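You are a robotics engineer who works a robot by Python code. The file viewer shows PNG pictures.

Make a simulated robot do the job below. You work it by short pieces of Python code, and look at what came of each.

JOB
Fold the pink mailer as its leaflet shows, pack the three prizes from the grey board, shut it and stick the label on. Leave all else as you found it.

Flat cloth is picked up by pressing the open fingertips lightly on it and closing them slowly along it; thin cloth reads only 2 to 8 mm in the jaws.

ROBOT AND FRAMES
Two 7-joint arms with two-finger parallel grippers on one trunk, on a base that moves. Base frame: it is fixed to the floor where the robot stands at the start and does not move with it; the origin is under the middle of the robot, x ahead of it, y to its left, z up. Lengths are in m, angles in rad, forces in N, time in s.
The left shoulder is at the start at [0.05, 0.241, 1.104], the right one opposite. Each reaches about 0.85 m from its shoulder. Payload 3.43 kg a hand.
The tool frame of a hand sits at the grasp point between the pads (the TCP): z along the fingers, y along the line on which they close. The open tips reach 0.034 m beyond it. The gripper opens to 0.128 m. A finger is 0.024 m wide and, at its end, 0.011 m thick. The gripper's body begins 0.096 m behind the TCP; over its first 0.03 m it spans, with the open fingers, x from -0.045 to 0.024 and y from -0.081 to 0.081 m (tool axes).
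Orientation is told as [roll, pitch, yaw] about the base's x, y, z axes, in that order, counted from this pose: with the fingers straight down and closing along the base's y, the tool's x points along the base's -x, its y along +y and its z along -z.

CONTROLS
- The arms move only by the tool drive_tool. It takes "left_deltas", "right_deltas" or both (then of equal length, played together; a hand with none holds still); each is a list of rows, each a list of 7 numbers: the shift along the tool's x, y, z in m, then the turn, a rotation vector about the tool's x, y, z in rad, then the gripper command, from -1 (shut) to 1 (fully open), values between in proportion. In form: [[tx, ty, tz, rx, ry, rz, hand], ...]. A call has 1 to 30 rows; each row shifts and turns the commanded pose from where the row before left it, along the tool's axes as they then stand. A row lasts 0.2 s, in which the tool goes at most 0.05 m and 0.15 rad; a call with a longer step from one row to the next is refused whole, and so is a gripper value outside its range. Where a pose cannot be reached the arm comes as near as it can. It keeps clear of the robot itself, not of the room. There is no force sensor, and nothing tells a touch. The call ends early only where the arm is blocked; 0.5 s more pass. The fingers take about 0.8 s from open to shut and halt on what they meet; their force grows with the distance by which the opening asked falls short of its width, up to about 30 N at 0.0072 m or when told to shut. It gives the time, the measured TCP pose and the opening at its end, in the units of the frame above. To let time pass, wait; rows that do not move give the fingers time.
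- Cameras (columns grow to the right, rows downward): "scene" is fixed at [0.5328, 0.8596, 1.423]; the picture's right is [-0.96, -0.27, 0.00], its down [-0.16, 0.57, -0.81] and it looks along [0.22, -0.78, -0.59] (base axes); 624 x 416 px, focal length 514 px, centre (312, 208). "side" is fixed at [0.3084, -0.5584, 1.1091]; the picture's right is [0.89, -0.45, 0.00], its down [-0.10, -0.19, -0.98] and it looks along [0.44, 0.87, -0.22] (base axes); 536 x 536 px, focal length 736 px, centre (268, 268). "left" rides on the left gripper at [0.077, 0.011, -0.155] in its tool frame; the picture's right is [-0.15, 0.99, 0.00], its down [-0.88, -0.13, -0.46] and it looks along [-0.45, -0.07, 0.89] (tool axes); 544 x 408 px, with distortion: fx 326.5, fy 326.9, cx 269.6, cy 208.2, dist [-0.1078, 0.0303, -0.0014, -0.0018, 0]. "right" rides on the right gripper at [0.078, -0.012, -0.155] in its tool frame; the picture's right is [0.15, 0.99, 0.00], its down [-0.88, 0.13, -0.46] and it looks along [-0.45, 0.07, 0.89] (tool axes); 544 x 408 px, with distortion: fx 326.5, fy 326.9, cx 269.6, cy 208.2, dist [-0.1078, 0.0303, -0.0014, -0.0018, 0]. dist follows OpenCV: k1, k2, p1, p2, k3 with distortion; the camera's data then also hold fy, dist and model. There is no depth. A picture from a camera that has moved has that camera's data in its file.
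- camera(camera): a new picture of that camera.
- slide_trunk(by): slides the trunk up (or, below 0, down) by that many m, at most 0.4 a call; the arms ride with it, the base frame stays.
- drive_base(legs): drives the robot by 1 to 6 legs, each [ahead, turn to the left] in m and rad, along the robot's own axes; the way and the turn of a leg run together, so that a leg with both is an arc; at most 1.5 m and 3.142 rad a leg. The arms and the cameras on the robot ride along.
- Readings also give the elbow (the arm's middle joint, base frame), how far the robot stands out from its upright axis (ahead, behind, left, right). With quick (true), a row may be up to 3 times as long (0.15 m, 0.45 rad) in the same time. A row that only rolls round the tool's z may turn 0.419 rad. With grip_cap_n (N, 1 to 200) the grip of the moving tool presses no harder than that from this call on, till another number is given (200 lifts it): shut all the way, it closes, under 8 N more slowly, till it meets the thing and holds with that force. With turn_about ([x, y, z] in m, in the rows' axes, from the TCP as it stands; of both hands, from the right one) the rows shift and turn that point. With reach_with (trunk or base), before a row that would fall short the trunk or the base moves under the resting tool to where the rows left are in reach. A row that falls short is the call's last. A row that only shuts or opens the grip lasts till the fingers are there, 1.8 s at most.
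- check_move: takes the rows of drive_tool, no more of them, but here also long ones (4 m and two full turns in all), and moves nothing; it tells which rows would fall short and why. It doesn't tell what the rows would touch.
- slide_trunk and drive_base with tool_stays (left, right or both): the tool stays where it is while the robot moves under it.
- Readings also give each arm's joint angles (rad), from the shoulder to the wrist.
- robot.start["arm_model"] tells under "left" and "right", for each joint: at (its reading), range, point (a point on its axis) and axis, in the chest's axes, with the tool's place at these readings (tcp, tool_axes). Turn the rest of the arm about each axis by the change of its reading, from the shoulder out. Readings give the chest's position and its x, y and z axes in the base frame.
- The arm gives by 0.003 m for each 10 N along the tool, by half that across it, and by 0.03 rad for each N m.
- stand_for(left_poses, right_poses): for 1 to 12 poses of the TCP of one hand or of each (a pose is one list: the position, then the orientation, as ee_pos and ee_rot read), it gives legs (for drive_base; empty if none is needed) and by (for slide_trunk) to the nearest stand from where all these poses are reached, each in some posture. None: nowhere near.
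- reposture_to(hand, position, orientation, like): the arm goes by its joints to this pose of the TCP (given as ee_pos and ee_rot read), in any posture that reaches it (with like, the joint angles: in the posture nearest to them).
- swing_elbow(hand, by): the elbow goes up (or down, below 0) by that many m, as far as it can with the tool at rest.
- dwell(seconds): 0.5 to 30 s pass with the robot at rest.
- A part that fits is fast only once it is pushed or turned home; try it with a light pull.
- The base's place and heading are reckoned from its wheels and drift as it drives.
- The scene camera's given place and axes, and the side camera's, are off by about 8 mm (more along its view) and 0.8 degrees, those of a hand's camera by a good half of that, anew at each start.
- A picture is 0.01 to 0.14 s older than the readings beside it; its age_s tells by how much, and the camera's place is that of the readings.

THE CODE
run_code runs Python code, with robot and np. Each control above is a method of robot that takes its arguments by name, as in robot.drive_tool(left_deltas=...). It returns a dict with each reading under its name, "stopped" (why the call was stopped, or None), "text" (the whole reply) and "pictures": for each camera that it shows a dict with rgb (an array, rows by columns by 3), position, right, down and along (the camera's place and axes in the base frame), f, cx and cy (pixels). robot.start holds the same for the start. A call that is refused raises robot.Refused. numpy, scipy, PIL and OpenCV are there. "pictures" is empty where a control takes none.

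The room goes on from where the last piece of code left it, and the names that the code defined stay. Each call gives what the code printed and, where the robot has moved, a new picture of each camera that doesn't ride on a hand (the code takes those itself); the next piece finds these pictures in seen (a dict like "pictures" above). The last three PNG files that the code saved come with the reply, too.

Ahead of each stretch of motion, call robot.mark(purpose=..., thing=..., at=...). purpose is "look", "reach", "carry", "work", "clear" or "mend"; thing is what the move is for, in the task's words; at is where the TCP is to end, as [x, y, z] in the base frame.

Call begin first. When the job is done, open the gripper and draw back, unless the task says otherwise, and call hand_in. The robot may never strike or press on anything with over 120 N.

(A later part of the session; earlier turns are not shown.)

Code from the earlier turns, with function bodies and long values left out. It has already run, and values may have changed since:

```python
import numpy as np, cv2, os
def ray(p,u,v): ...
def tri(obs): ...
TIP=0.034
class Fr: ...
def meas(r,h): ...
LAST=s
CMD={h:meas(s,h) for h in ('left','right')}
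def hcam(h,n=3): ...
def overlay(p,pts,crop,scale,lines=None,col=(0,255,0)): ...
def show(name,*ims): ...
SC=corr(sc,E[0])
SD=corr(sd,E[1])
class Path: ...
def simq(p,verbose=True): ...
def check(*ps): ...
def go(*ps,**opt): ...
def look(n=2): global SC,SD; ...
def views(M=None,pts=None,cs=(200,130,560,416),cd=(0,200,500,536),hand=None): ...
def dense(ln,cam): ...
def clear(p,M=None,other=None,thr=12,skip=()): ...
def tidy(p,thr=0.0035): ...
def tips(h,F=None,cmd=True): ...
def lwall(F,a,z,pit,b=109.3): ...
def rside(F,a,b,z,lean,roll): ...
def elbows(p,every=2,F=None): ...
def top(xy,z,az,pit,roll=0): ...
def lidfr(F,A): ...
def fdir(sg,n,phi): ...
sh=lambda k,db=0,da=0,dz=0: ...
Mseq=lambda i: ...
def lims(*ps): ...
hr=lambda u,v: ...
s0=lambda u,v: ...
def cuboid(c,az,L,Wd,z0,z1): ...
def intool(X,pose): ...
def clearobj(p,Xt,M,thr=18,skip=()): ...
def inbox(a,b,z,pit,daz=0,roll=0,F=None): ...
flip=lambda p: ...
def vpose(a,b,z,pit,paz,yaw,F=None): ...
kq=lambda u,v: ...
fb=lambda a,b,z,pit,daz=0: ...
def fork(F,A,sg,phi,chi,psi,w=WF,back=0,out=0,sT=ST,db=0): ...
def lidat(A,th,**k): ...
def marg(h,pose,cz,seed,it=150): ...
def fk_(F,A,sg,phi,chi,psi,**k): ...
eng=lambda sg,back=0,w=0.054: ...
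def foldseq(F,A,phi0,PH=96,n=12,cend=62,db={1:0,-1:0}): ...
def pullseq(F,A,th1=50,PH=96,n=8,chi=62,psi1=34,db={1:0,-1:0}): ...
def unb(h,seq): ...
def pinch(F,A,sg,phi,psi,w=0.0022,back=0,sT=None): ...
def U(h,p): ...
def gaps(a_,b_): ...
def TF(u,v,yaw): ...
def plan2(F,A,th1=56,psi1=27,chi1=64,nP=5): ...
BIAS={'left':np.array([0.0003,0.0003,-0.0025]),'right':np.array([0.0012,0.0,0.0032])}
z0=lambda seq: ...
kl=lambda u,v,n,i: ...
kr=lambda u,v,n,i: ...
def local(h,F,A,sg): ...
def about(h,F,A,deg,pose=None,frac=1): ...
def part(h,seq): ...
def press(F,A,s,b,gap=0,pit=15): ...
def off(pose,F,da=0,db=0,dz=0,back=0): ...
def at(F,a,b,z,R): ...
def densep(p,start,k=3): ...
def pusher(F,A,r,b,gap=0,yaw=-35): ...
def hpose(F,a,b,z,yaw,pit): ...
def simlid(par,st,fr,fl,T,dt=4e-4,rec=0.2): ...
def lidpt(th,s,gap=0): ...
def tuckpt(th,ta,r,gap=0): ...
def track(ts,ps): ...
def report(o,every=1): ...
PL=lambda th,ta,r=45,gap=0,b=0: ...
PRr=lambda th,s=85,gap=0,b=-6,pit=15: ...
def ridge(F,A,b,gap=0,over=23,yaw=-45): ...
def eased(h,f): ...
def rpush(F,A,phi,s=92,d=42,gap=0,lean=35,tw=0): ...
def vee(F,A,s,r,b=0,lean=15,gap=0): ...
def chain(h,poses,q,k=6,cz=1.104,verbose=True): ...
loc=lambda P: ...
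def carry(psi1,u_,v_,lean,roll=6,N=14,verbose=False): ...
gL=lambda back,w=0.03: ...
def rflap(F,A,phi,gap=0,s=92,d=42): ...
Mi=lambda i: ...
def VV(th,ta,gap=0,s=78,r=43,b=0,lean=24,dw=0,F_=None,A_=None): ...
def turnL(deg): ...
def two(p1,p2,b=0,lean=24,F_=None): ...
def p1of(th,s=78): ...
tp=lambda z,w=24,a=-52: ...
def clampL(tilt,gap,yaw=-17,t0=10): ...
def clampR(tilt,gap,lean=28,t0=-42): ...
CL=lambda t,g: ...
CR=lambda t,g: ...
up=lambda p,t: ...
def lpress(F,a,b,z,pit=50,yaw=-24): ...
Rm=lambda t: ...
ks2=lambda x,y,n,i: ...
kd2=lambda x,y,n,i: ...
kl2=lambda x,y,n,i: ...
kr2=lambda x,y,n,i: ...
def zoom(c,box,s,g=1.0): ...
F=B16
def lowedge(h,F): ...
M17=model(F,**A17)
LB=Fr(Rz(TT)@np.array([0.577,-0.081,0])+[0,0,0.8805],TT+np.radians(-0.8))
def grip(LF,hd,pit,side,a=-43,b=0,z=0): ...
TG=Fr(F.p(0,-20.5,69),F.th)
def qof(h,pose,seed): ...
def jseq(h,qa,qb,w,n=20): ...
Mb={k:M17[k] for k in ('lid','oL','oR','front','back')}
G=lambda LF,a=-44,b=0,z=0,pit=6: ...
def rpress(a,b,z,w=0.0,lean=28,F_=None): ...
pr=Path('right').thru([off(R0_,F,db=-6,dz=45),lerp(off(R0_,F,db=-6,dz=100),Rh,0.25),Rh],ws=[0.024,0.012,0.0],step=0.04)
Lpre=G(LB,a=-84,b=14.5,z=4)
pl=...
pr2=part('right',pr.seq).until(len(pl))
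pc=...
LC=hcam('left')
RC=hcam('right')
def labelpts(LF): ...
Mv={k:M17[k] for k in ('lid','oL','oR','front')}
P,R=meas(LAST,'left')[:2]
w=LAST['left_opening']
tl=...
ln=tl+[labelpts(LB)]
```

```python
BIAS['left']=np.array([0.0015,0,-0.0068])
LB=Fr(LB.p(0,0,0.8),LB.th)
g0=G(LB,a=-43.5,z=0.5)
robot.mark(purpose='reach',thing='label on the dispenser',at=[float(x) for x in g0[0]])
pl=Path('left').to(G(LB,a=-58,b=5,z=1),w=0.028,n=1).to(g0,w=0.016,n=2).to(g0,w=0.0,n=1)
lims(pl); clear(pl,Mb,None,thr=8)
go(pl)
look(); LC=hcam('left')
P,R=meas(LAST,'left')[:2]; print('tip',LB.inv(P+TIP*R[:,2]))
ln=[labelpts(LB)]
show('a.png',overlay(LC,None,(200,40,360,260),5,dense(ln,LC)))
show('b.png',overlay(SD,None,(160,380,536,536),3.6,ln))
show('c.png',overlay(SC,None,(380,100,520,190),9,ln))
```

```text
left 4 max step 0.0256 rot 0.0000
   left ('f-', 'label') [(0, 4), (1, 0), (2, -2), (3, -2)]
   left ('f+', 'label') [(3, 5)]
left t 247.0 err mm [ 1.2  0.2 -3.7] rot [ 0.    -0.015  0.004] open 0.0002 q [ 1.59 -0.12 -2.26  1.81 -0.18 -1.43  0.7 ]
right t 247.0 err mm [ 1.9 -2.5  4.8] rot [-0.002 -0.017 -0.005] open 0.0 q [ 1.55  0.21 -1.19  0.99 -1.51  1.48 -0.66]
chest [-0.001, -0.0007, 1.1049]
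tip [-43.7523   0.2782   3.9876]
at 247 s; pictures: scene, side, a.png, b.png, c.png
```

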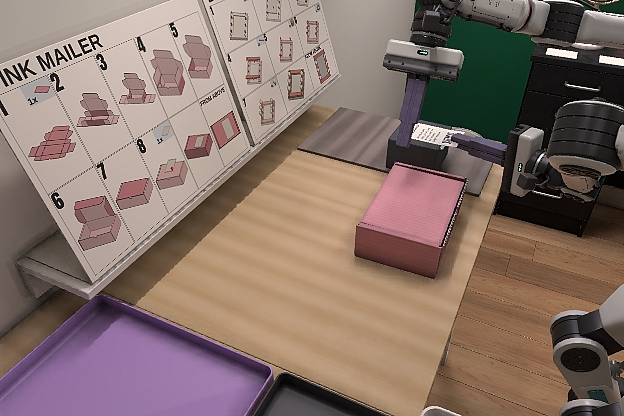

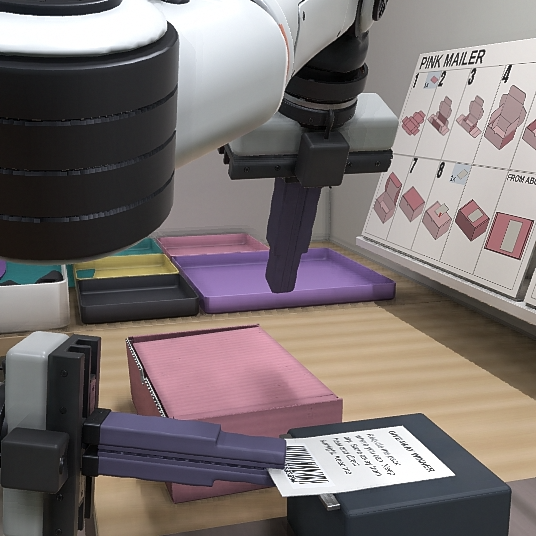

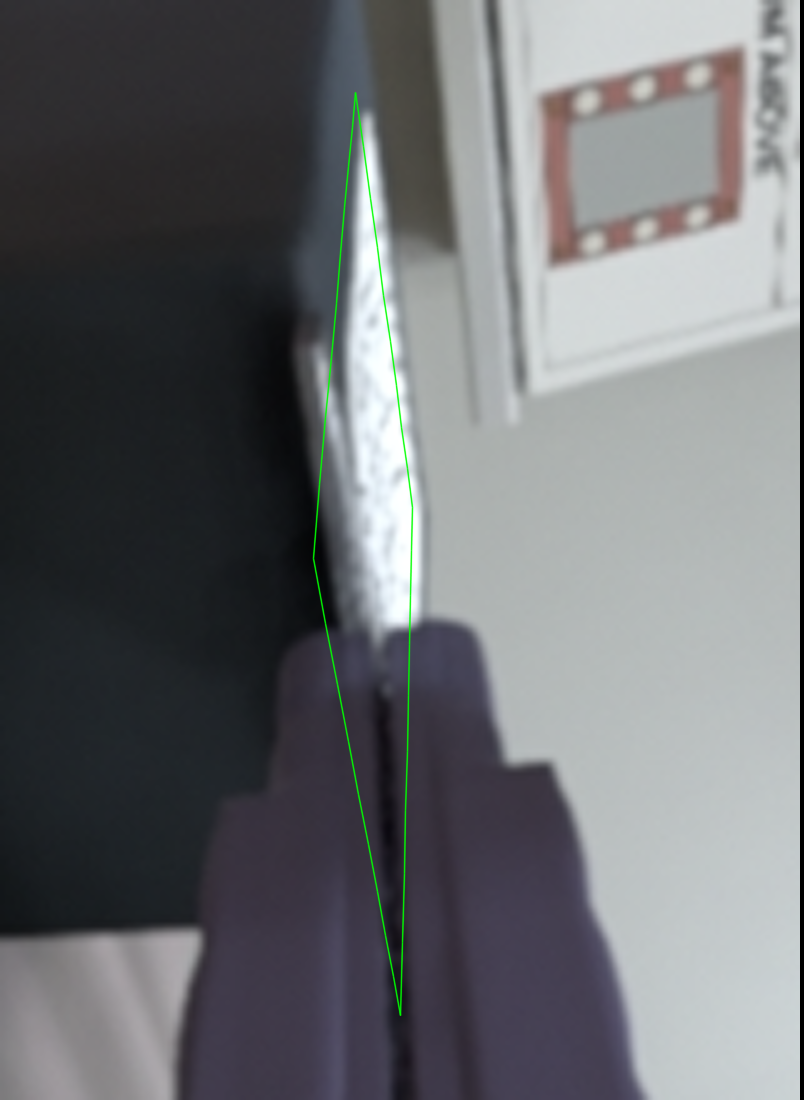

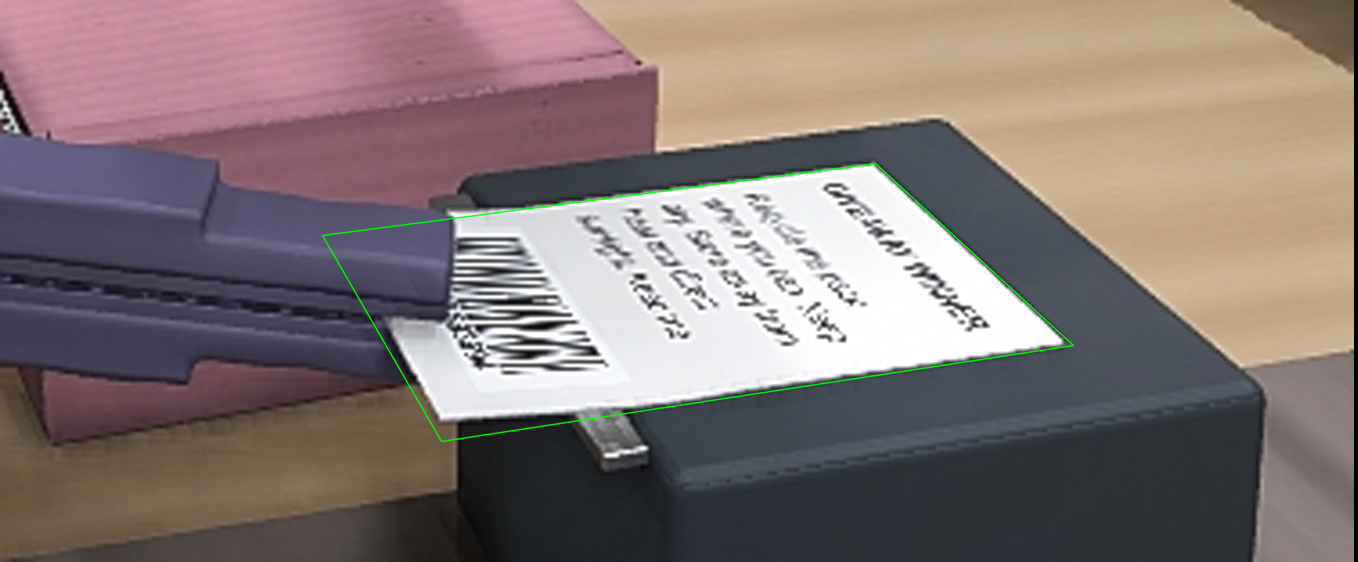

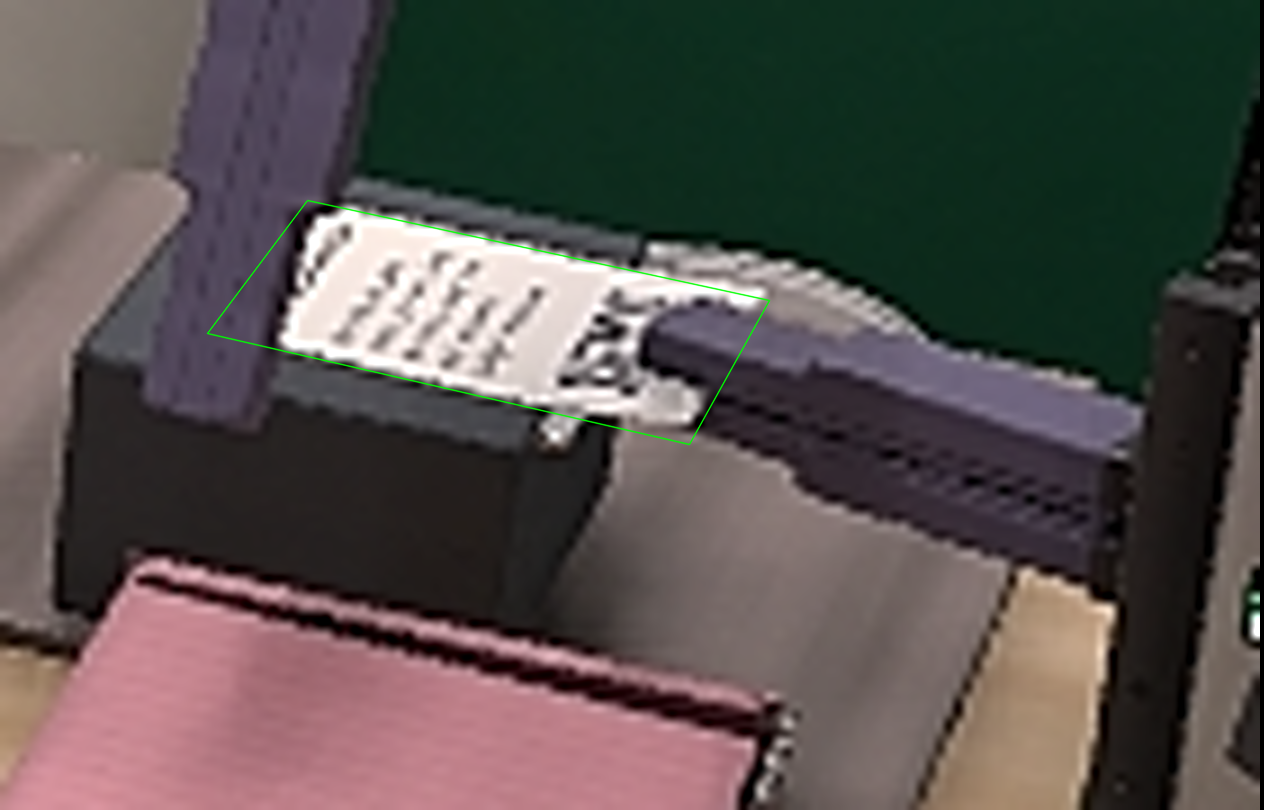

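```python
BIAS['left']=np.array([0.0012,0,-0.005])
g1=G(LB,a=-38.5,z=34,pit=7)
robot.mark(purpose='carry',thing='label',at=[float(x) for x in g1[0]])
pl=Path('left').to(G(LB,a=-42.5,z=10),n=1).to(G(LB,a=-41,z=21,pit=6.5),n=1).to(g1,n=1)
go(pl)
look(); LC=hcam('left')
P,R=meas(LAST,'left')[:2]; print('tip',LB.inv(P+TIP*R[:,2]))
ln=[labelpts(LB)]
show('a.png',overlay(LC,None,(170,0,360,260),4,dense(ln,LC)))
show('b.png',overlay(SD,None,(160,340,536,536),3.6,ln))
show('c.png',overlay(SC,None,(380,90,520,190),9,ln))
```

```text
left t 248.0 err mm [ 0.2 -0.2 -5.2] rot [ 0.01  -0.002 -0.002] open 0.0001 q [ 1.66 -0.08 -2.18  1.87 -0.09 -1.38  0.64]
right t 248.0 err mm [ 2.2 -2.6  4.6] rot [-0.002 -0.017 -0.005] open 0.0 q [ 1.55  0.21 -1.19  0.99 -1.51  1.48 -0.66]
chest [-0.0007, -0.0008, 1.1047]
tip [-39.4692  -0.3809  33.6725]
at 248 s; pictures: scene, side, a.png, b.png, c.png
```

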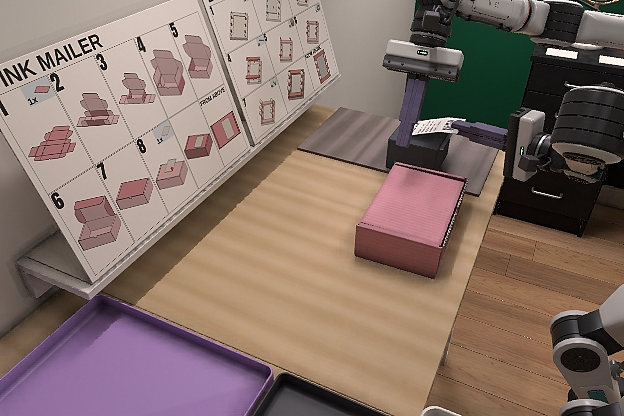

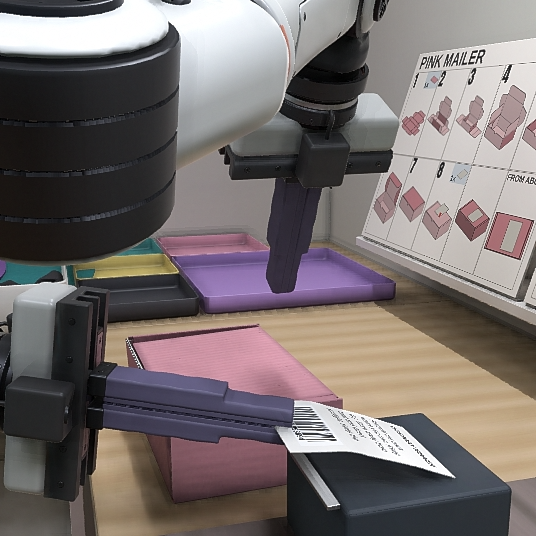

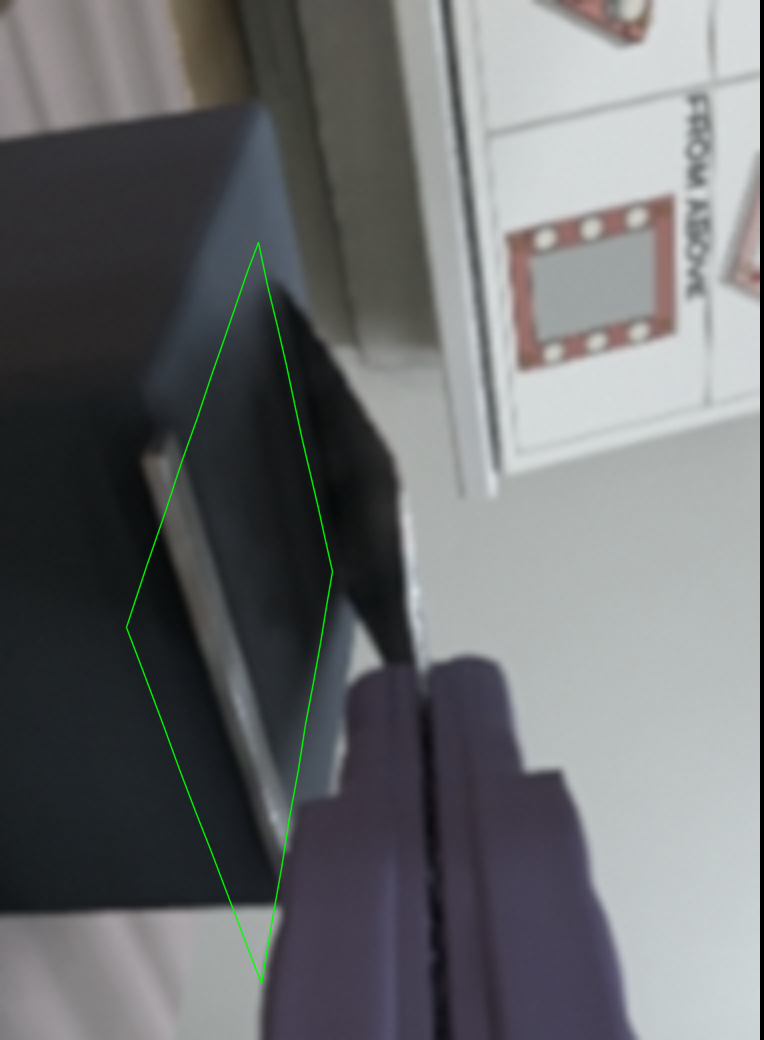

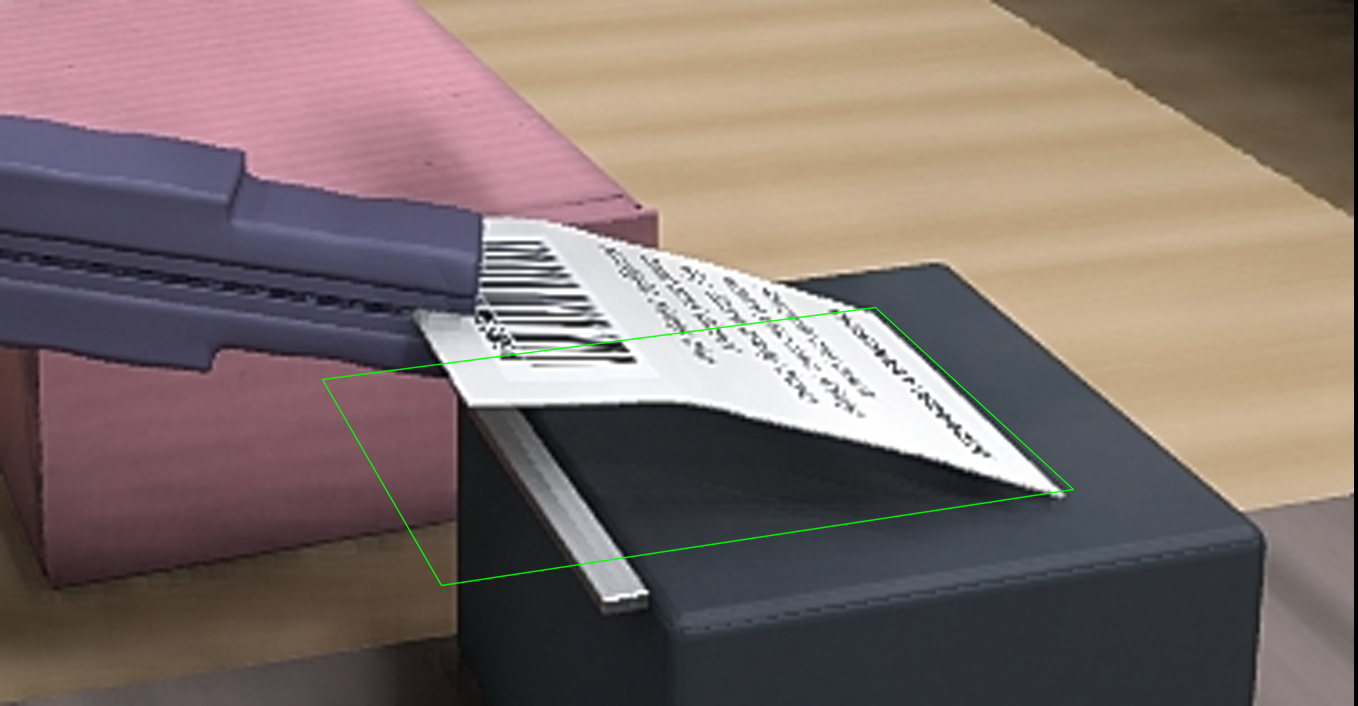

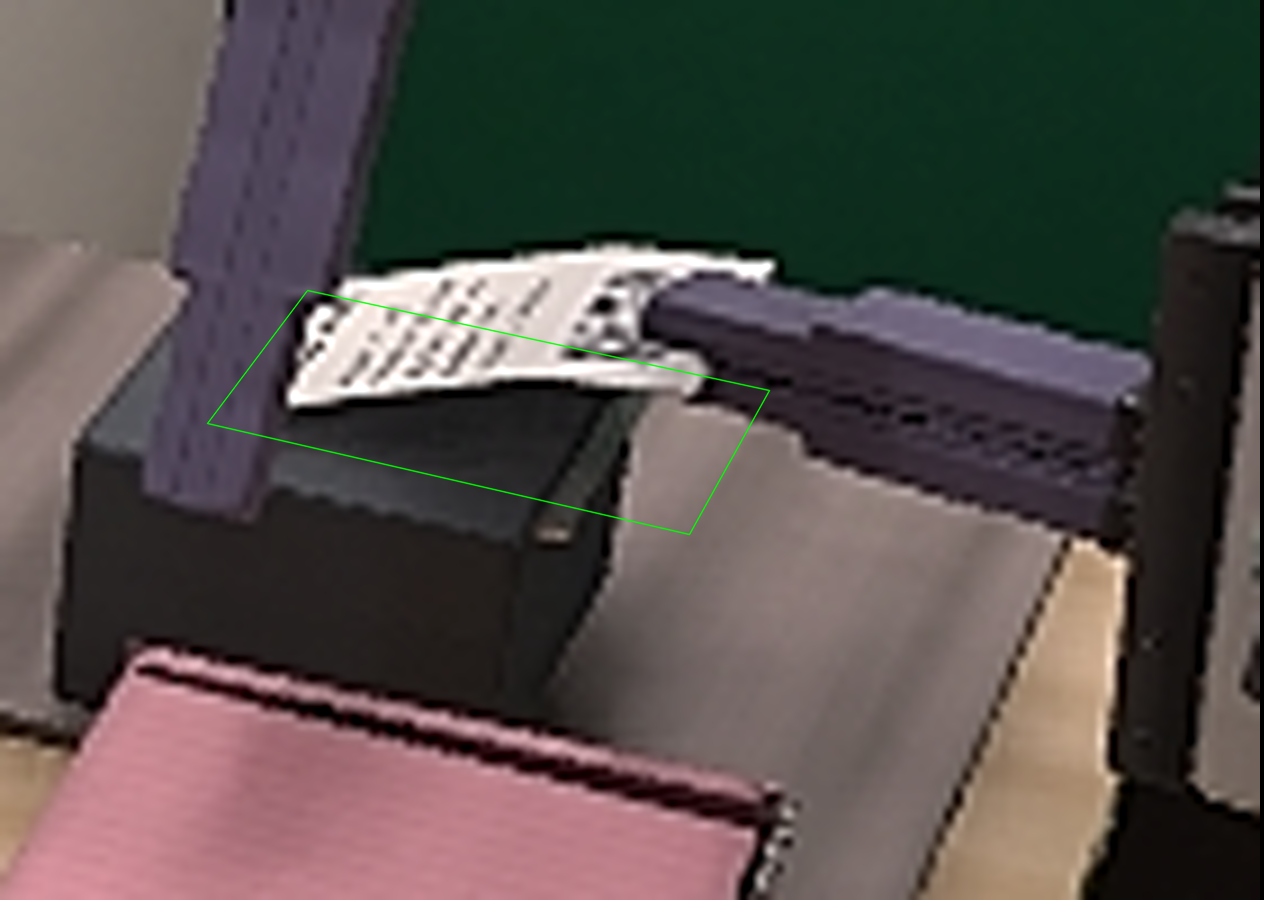

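```python
def onplane(c,u,v,F_,b):
    o,d=ray(c,u,v); o2=F_.inv(o); d2=F_.R.T@d; t=(b-o2[1])/d2[1]; return o2+t*d2
pts=[onplane(SD,160+x/3.6,340+y/3.6,LB,-39) for x,y in ((468,405),(690,401),(880,447),(1065,497))]
print(np.round(pts,1))
for p_,q_ in zip(pts,pts[1:]): d=q_-p_; print(round(np.linalg.norm(d),1),round(np.degrees(np.arctan2(-d[2],d[0])),1))
pts=[onplane(SD,160+x/3.6,340+y/3.6,LB,39) for x,y in ((535,219),(875,312))]
print(np.round(pts,1))
```

```text
[[-53.6 -39.   31.4]
 [-14.9 -39.   26.8]
 [ 20.3 -39.   13.4]
 [ 56.5 -39.   -1.4]]
39.0 6.9
37.6 20.8
39.1 22.2
[[-15.2  39.   27.6]
 [ 58.1  39.   -1.1]]
at 248 s; pictures: none, as the robot has not moved
```

```python
TG=Fr(F.p(0,-20.5,69),F.th)
g2=G(TG,a=-36,z=58,pit=4)
pl=Path('left').thru([G(LB,a=-38,z=56,pit=4),G(LB,a=-38,b=40,z=56,pit=4),G(TG,a=-36,b=-30,z=64,pit=4),g2],step=0.034)
lims(pl); clear(pl,Mb,None,thr=15); print(gaps(pl.seq,[(*CMD['right'],0)]*len(pl))); check(pl)
print(np.round([TG.inv(P+TIP*R[:,2]) for P,R,w in pl.seq]).astype(int).tolist())
```

```text
left 7 max step 0.0330 rot 0.0524
[89, 86, 92, 70, 59, 61, 68]
left 7 rows; model: worst margin 0.23 err 0.0000 end q [ 1.46  0.78 -2.08  2.28 -0.57 -1.13  0.41]
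every row is in reach
[[-16, -197, 71], [-18, -164, 71], [-22, -131, 70], [-27, -98, 70], [-32, -66, 69], [-36, -33, 68], [-37, 0, 63]]
at 248 s; pictures: scene, side
```

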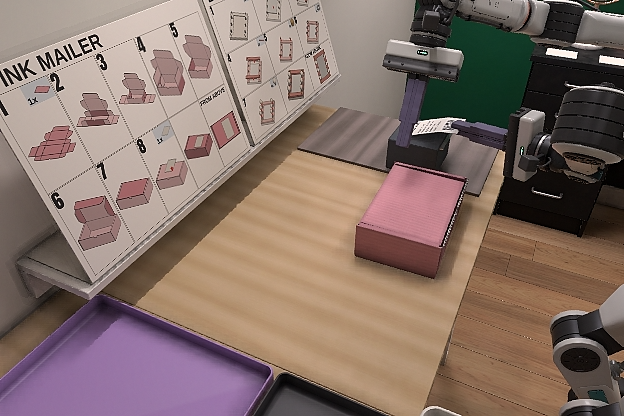

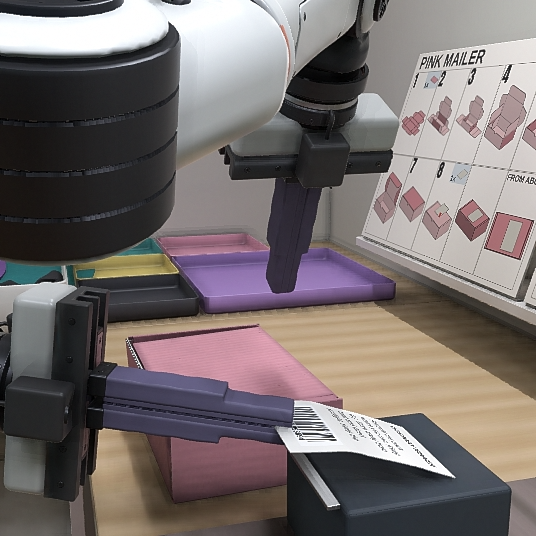

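```python
robot.mark(purpose='carry',thing='label',at=[float(x) for x in g2[0]])
pl=Path('left').to(G(LB,a=-35,z=59,pit=4),n=2)
go(pl)
look(); LC=hcam('left')
P,R=meas(LAST,'left')[:2]; print('tip',LB.inv(P+TIP*R[:,2]))
ln=[labelpts(LB)]
show('a.png',overlay(LC,None,(150,0,360,260),4,dense(ln,LC)))
show('b.png',overlay(SD,None,(160,320,536,536),3.6,ln))
```

```text
left t 248.8 err mm [ 0.7 -0.5 -5.6] rot [ 0.008  0.002 -0.003] open 0.0001 q [ 1.71 -0.08 -2.17  1.88 -0.1  -1.39  0.64]
right t 248.8 err mm [ 2.1 -2.6  4.6] rot [-0.002 -0.017 -0.005] open 0.0 q [ 1.56  0.21 -1.19  0.99 -1.5   1.48 -0.66]
chest [0.0001, 0.0005, 1.1045]
tip [-35.4202  -0.6091  58.1614]
at 249 s; pictures: scene, side, a.png, b.png
```

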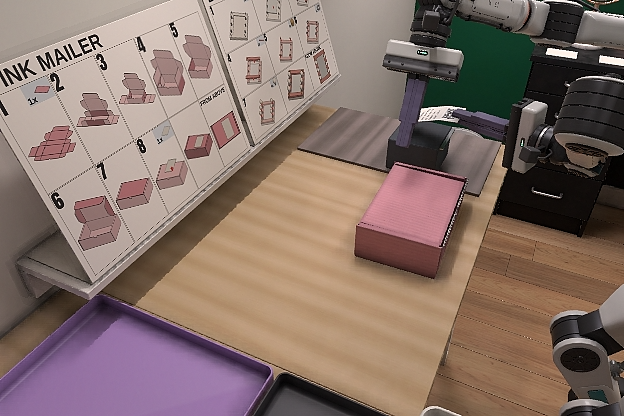

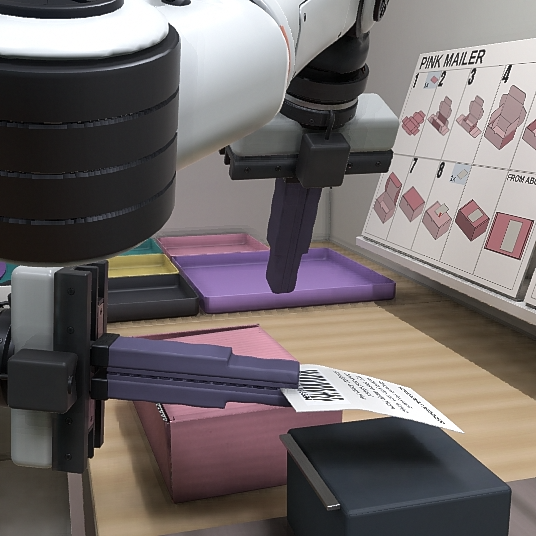

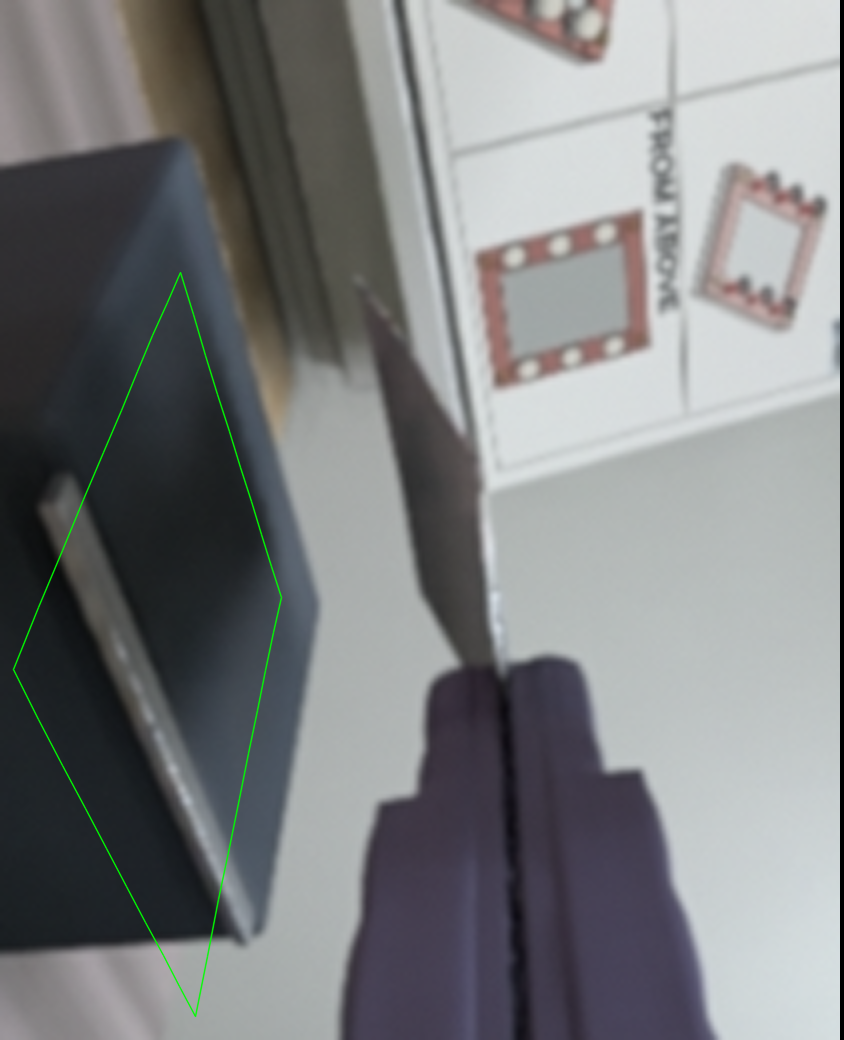

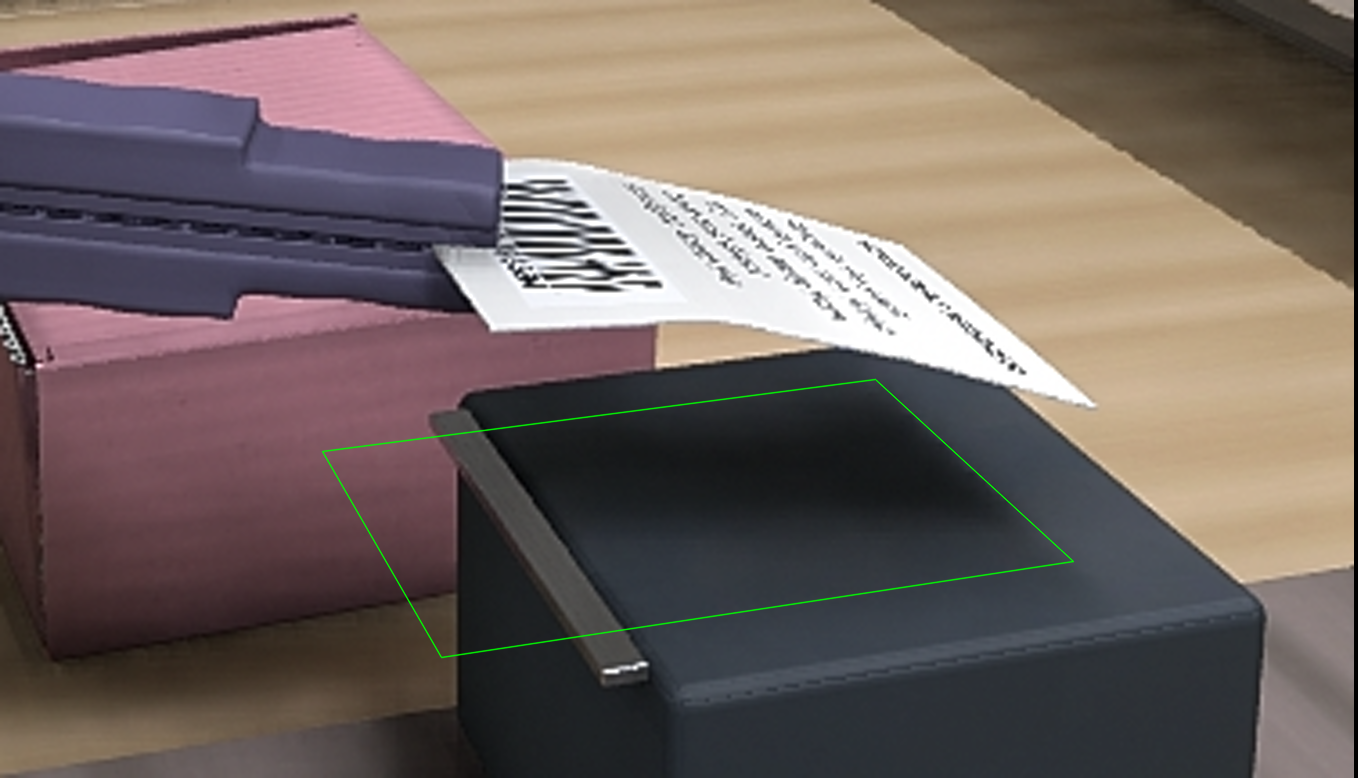

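```python
pts=[onplane(SD,160+x/3.6,320+y/3.6,LB,-39) for x,y in ((491,331),(712,320),(905,358),(1097,407))]
print(np.round(pts,1))
for p_,q_ in zip(pts,pts[1:]): d=q_-p_; print(round(np.linalg.norm(d),1),round(np.degrees(np.arctan2(-d[2],d[0])),1))
g2=G(TG,a=-39,z=43,pit=6)
pl=Path('left').thru([G(LB,a=-37,b=70,z=54,pit=4),G(TG,a=-38,b=-50,z=55,pit=5),g2],step=0.034)
lims(pl); clear(pl,Mb,None,thr=15); print(gaps(pl.seq,[(*CMD['right'],0)]*len(pl)))
print(np.round([TG.inv(P+TIP*R[:,2]) for P,R,w in pl.seq]).astype(int).tolist())
robot.mark(purpose='carry',thing='label',at=[float(x) for x in g2[0]])
go(pl)
look(); LC=hcam('left'); RC=hcam('right')
P,R=meas(LAST,'left')[:2]; print('tip',TG.inv(P+TIP*R[:,2]))
Mv['label']=labelpts(TG)
views(Mv,cs=(330,120,510,300),cd=(60,250,400,520),hand=[LC,RC])
```

```text
[[-49.8 -39.   56.3]
 [-11.7 -39.   53.6]
 [ 23.7 -39.   42.5]
 [ 60.9 -39.   28.7]]
38.3 4.0
37.0 17.4
39.7 20.3
left 7 max step 0.0312 rot 0.0148
[82, 84, 84, 69, 65, 67, 75]
[[-13, -183, 72], [-14, -152, 70], [-20, -121, 67], [-28, -91, 64], [-35, -61, 60], [-39, -30, 55], [-40, 0, 48]]
left t 250.8 err mm [ 0.3 -0.5 -7. ] rot [ 0.004 -0.011 -0.001] open 0.0001 q [ 1.52  0.73 -2.19  2.26 -0.58 -1.17  0.49]
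right t 250.8 err mm [ 2.1 -2.8  4.5] rot [-0.002 -0.017 -0.005] open 0.0 q [ 1.56  0.21 -1.19  0.99 -1.5   1.48 -0.66]
chest [-0.0003, 0.0002, 1.1034]
tip [-39.8526  -0.6357  41.2183]
at 251 s; pictures: scene, side, a.png, b.png, c.png
```

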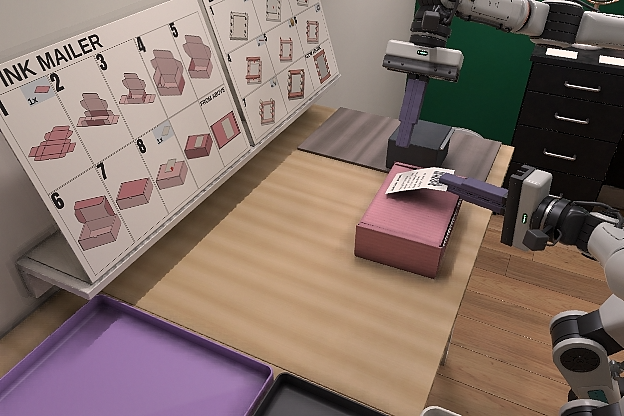

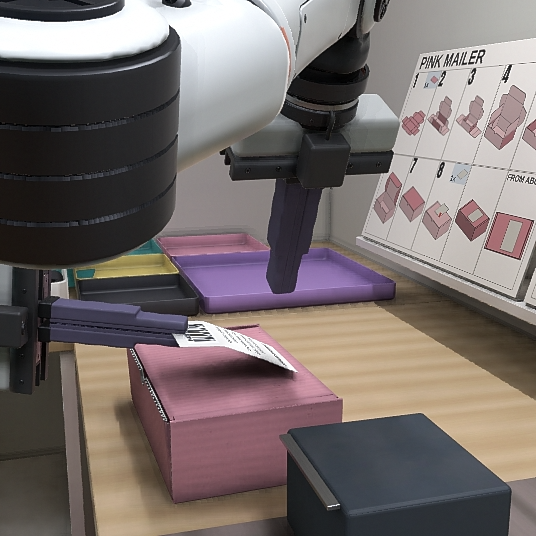

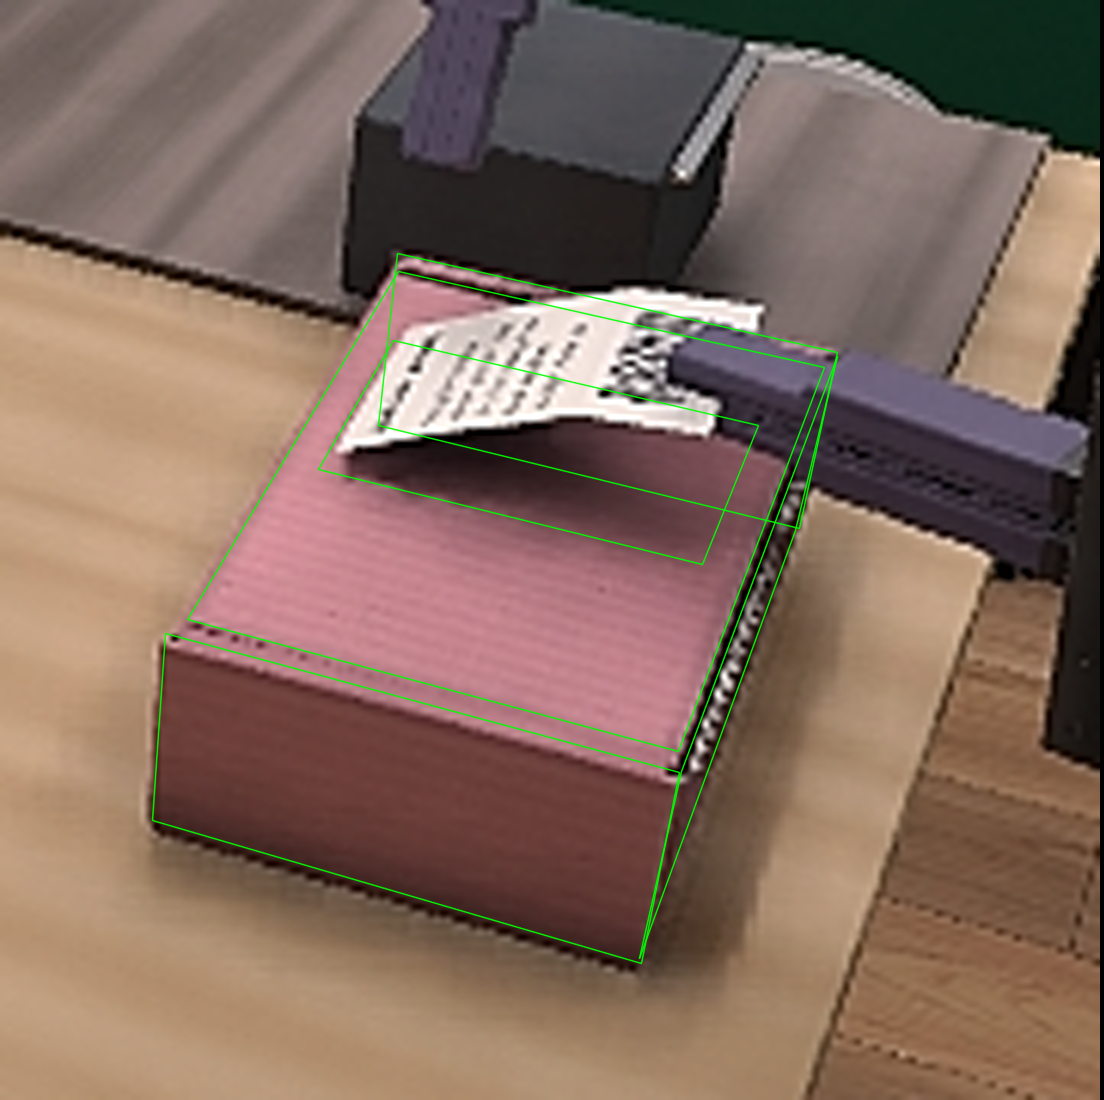

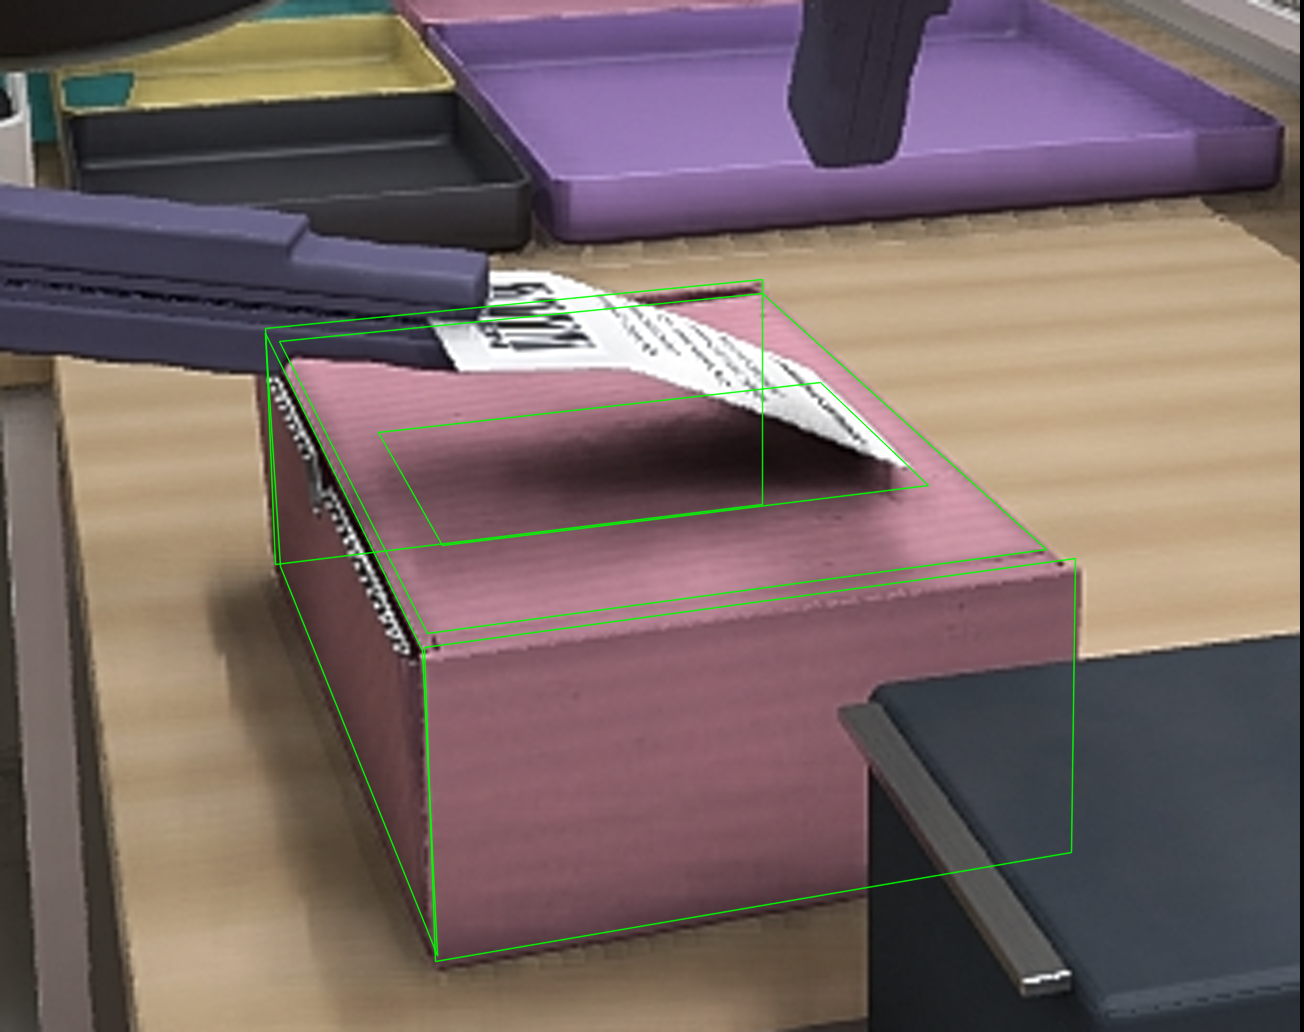

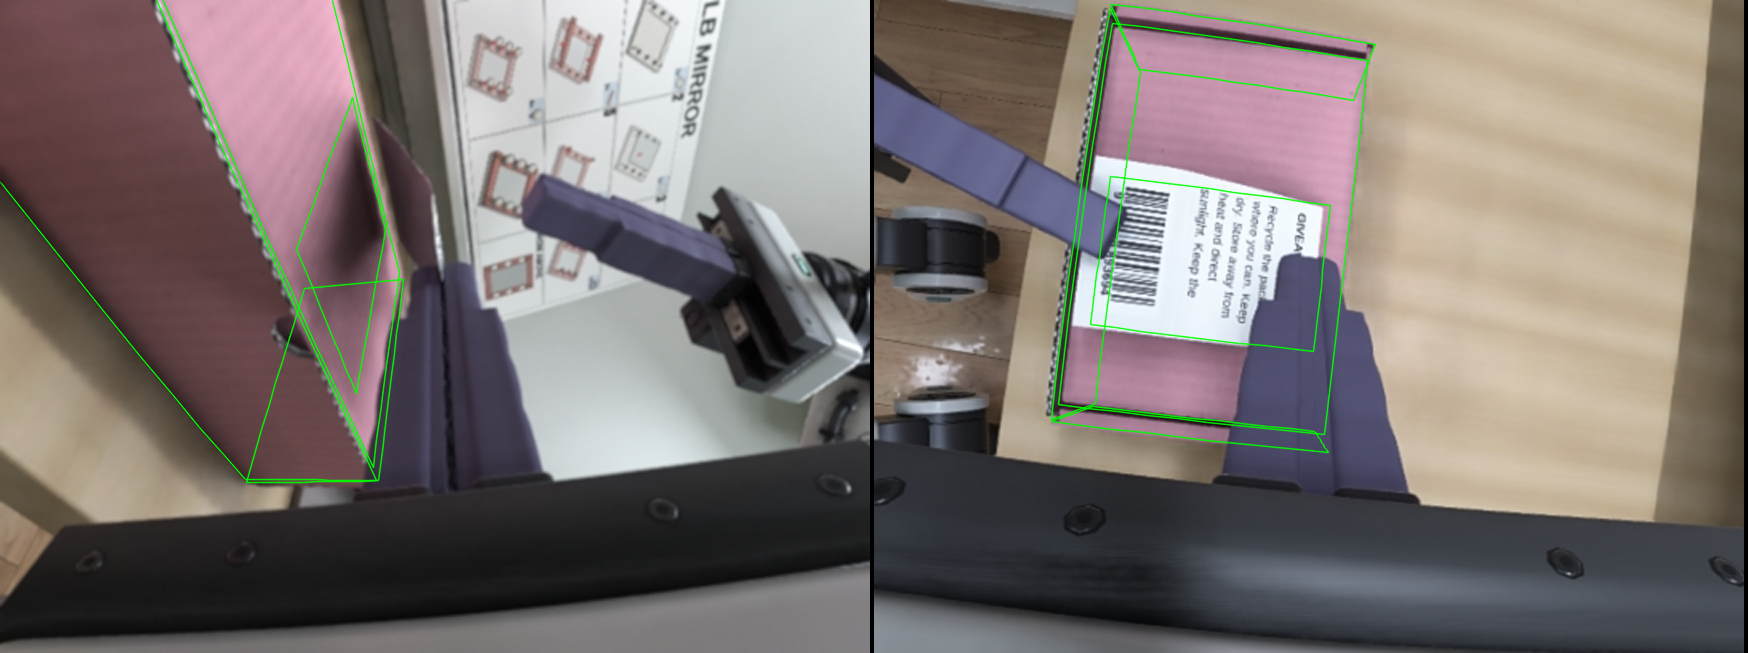

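```python
s_=lambda x,y:(SC,330+x/6.111,120+y/6.111); d_=lambda x,y:(SD,60+x/3.8235,250+y/3.8235); r_=lambda x,y:(RC,(x-874)/1.6,y/1.6)
for nm,ob in (('far L',[s_(335,452),d_(812,366),r_(1322,206)]),('far R',[s_(405,328),d_(908,467)]),('near L',[s_(713,434),r_(1097,156)]),('near R',[s_(764,307),d_(458,371),r_(1074,324)])):
    X,e=tri(ob); print(nm,np.round(TG.inv(X),1),np.round(np.array(e)*1000,1))
print(lowedge('right',TG))
```

```text
far L [54.1 36.2  5.7] [0.1 0.8 0.8]
far R [ 53.9 -38.6   5.3] [0.9 0.9]
near L [-52.6  35.5  41.8] [1.1 1.1]
near R [-52.7 -39.4  40.6] [0.6 0.7 0.9]
(array([44.3263, -4.8235, 88.327 ]), array([ 44.4137, -26.0106,  77.0532]))
at 251 s; pictures: none, as the robot has not moved
```

```python
BIAS['left']=np.array([0.0004,-0.0005,-0.0066])
BIAS['right']=BIAS['right']+F.R@np.array([2.4,-1.5,2.0])/1000
RP=lambda a,b,z,w=0.0:rpress(a,b-20.5,69+z,w)
g3=G(TG,a=-42,b=1,z=13.5,pit=14)
pl=Path('left').to(G(TG,a=-36.5,b=1,z=35.5,pit=6),n=1).to(G(TG,a=-39.7,b=1,z=26,pit=8.5),n=1).to(G(TG,a=-41.3,b=1,z=18.5,pit=11.5),n=1).to(g3,n=1).wait(1)
pr=Path('right').to(RP(40,-12,58),n=1).to(RP(38,-2,36),n=2).to(RP(38,0,14),n=2)
lims(pl,pr); clear(pl,Mb,pr,thr=8); clear(pr,Mb,pl,thr=8); simq(pl); simq(pr)
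robot.mark(purpose='carry',thing='label',at=[float(x) for x in g3[0]])
go(pl,pr)
look(); LC=hcam('left'); RC=hcam('right')
P,R=meas(LAST,'left')[:2]; print('tip',TG.inv(P+TIP*R[:,2]),'right',lowedge('right',TG))
views(Mv,cs=(330,120,510,300),cd=(90,290,360,460),hand=[LC,RC])
```

```text
left 5 max step 0.0087 rot 0.0524
right 5 max step 0.0240 rot 0.0000
left 5 rows; model: worst margin 0.23 err 0.0000 end q [ 1.33  0.83 -1.92  2.28 -0.38 -1.02  0.27]
right 5 rows; model: worst margin 0.57 err 0.0000 end q [ 1.49  0.17 -1.32  0.98 -1.47  1.33 -0.66]
left t 252.3 err mm [ 1.4  0.1 -4.9] rot [ 0.007 -0.002 -0.001] open 0.0001 q [ 1.55  0.74 -2.18  2.27 -0.41 -1.09  0.47]
right t 252.3 err mm [-0.1  0.2  5.2] rot [-0.002 -0.017 -0.005] open 0.0 q [ 1.46  0.17 -1.24  1.01 -1.56  1.37 -0.64]
chest [-0.0002, 0.0002, 1.1034]
tip [-41.0695   1.7908  15.1119] right (array([35.3498, 23.8223, 26.027 ]), array([35.4372,  2.6352, 14.7532]))
at 252 s; pictures: scene, side, a.png, b.png, c.png
```

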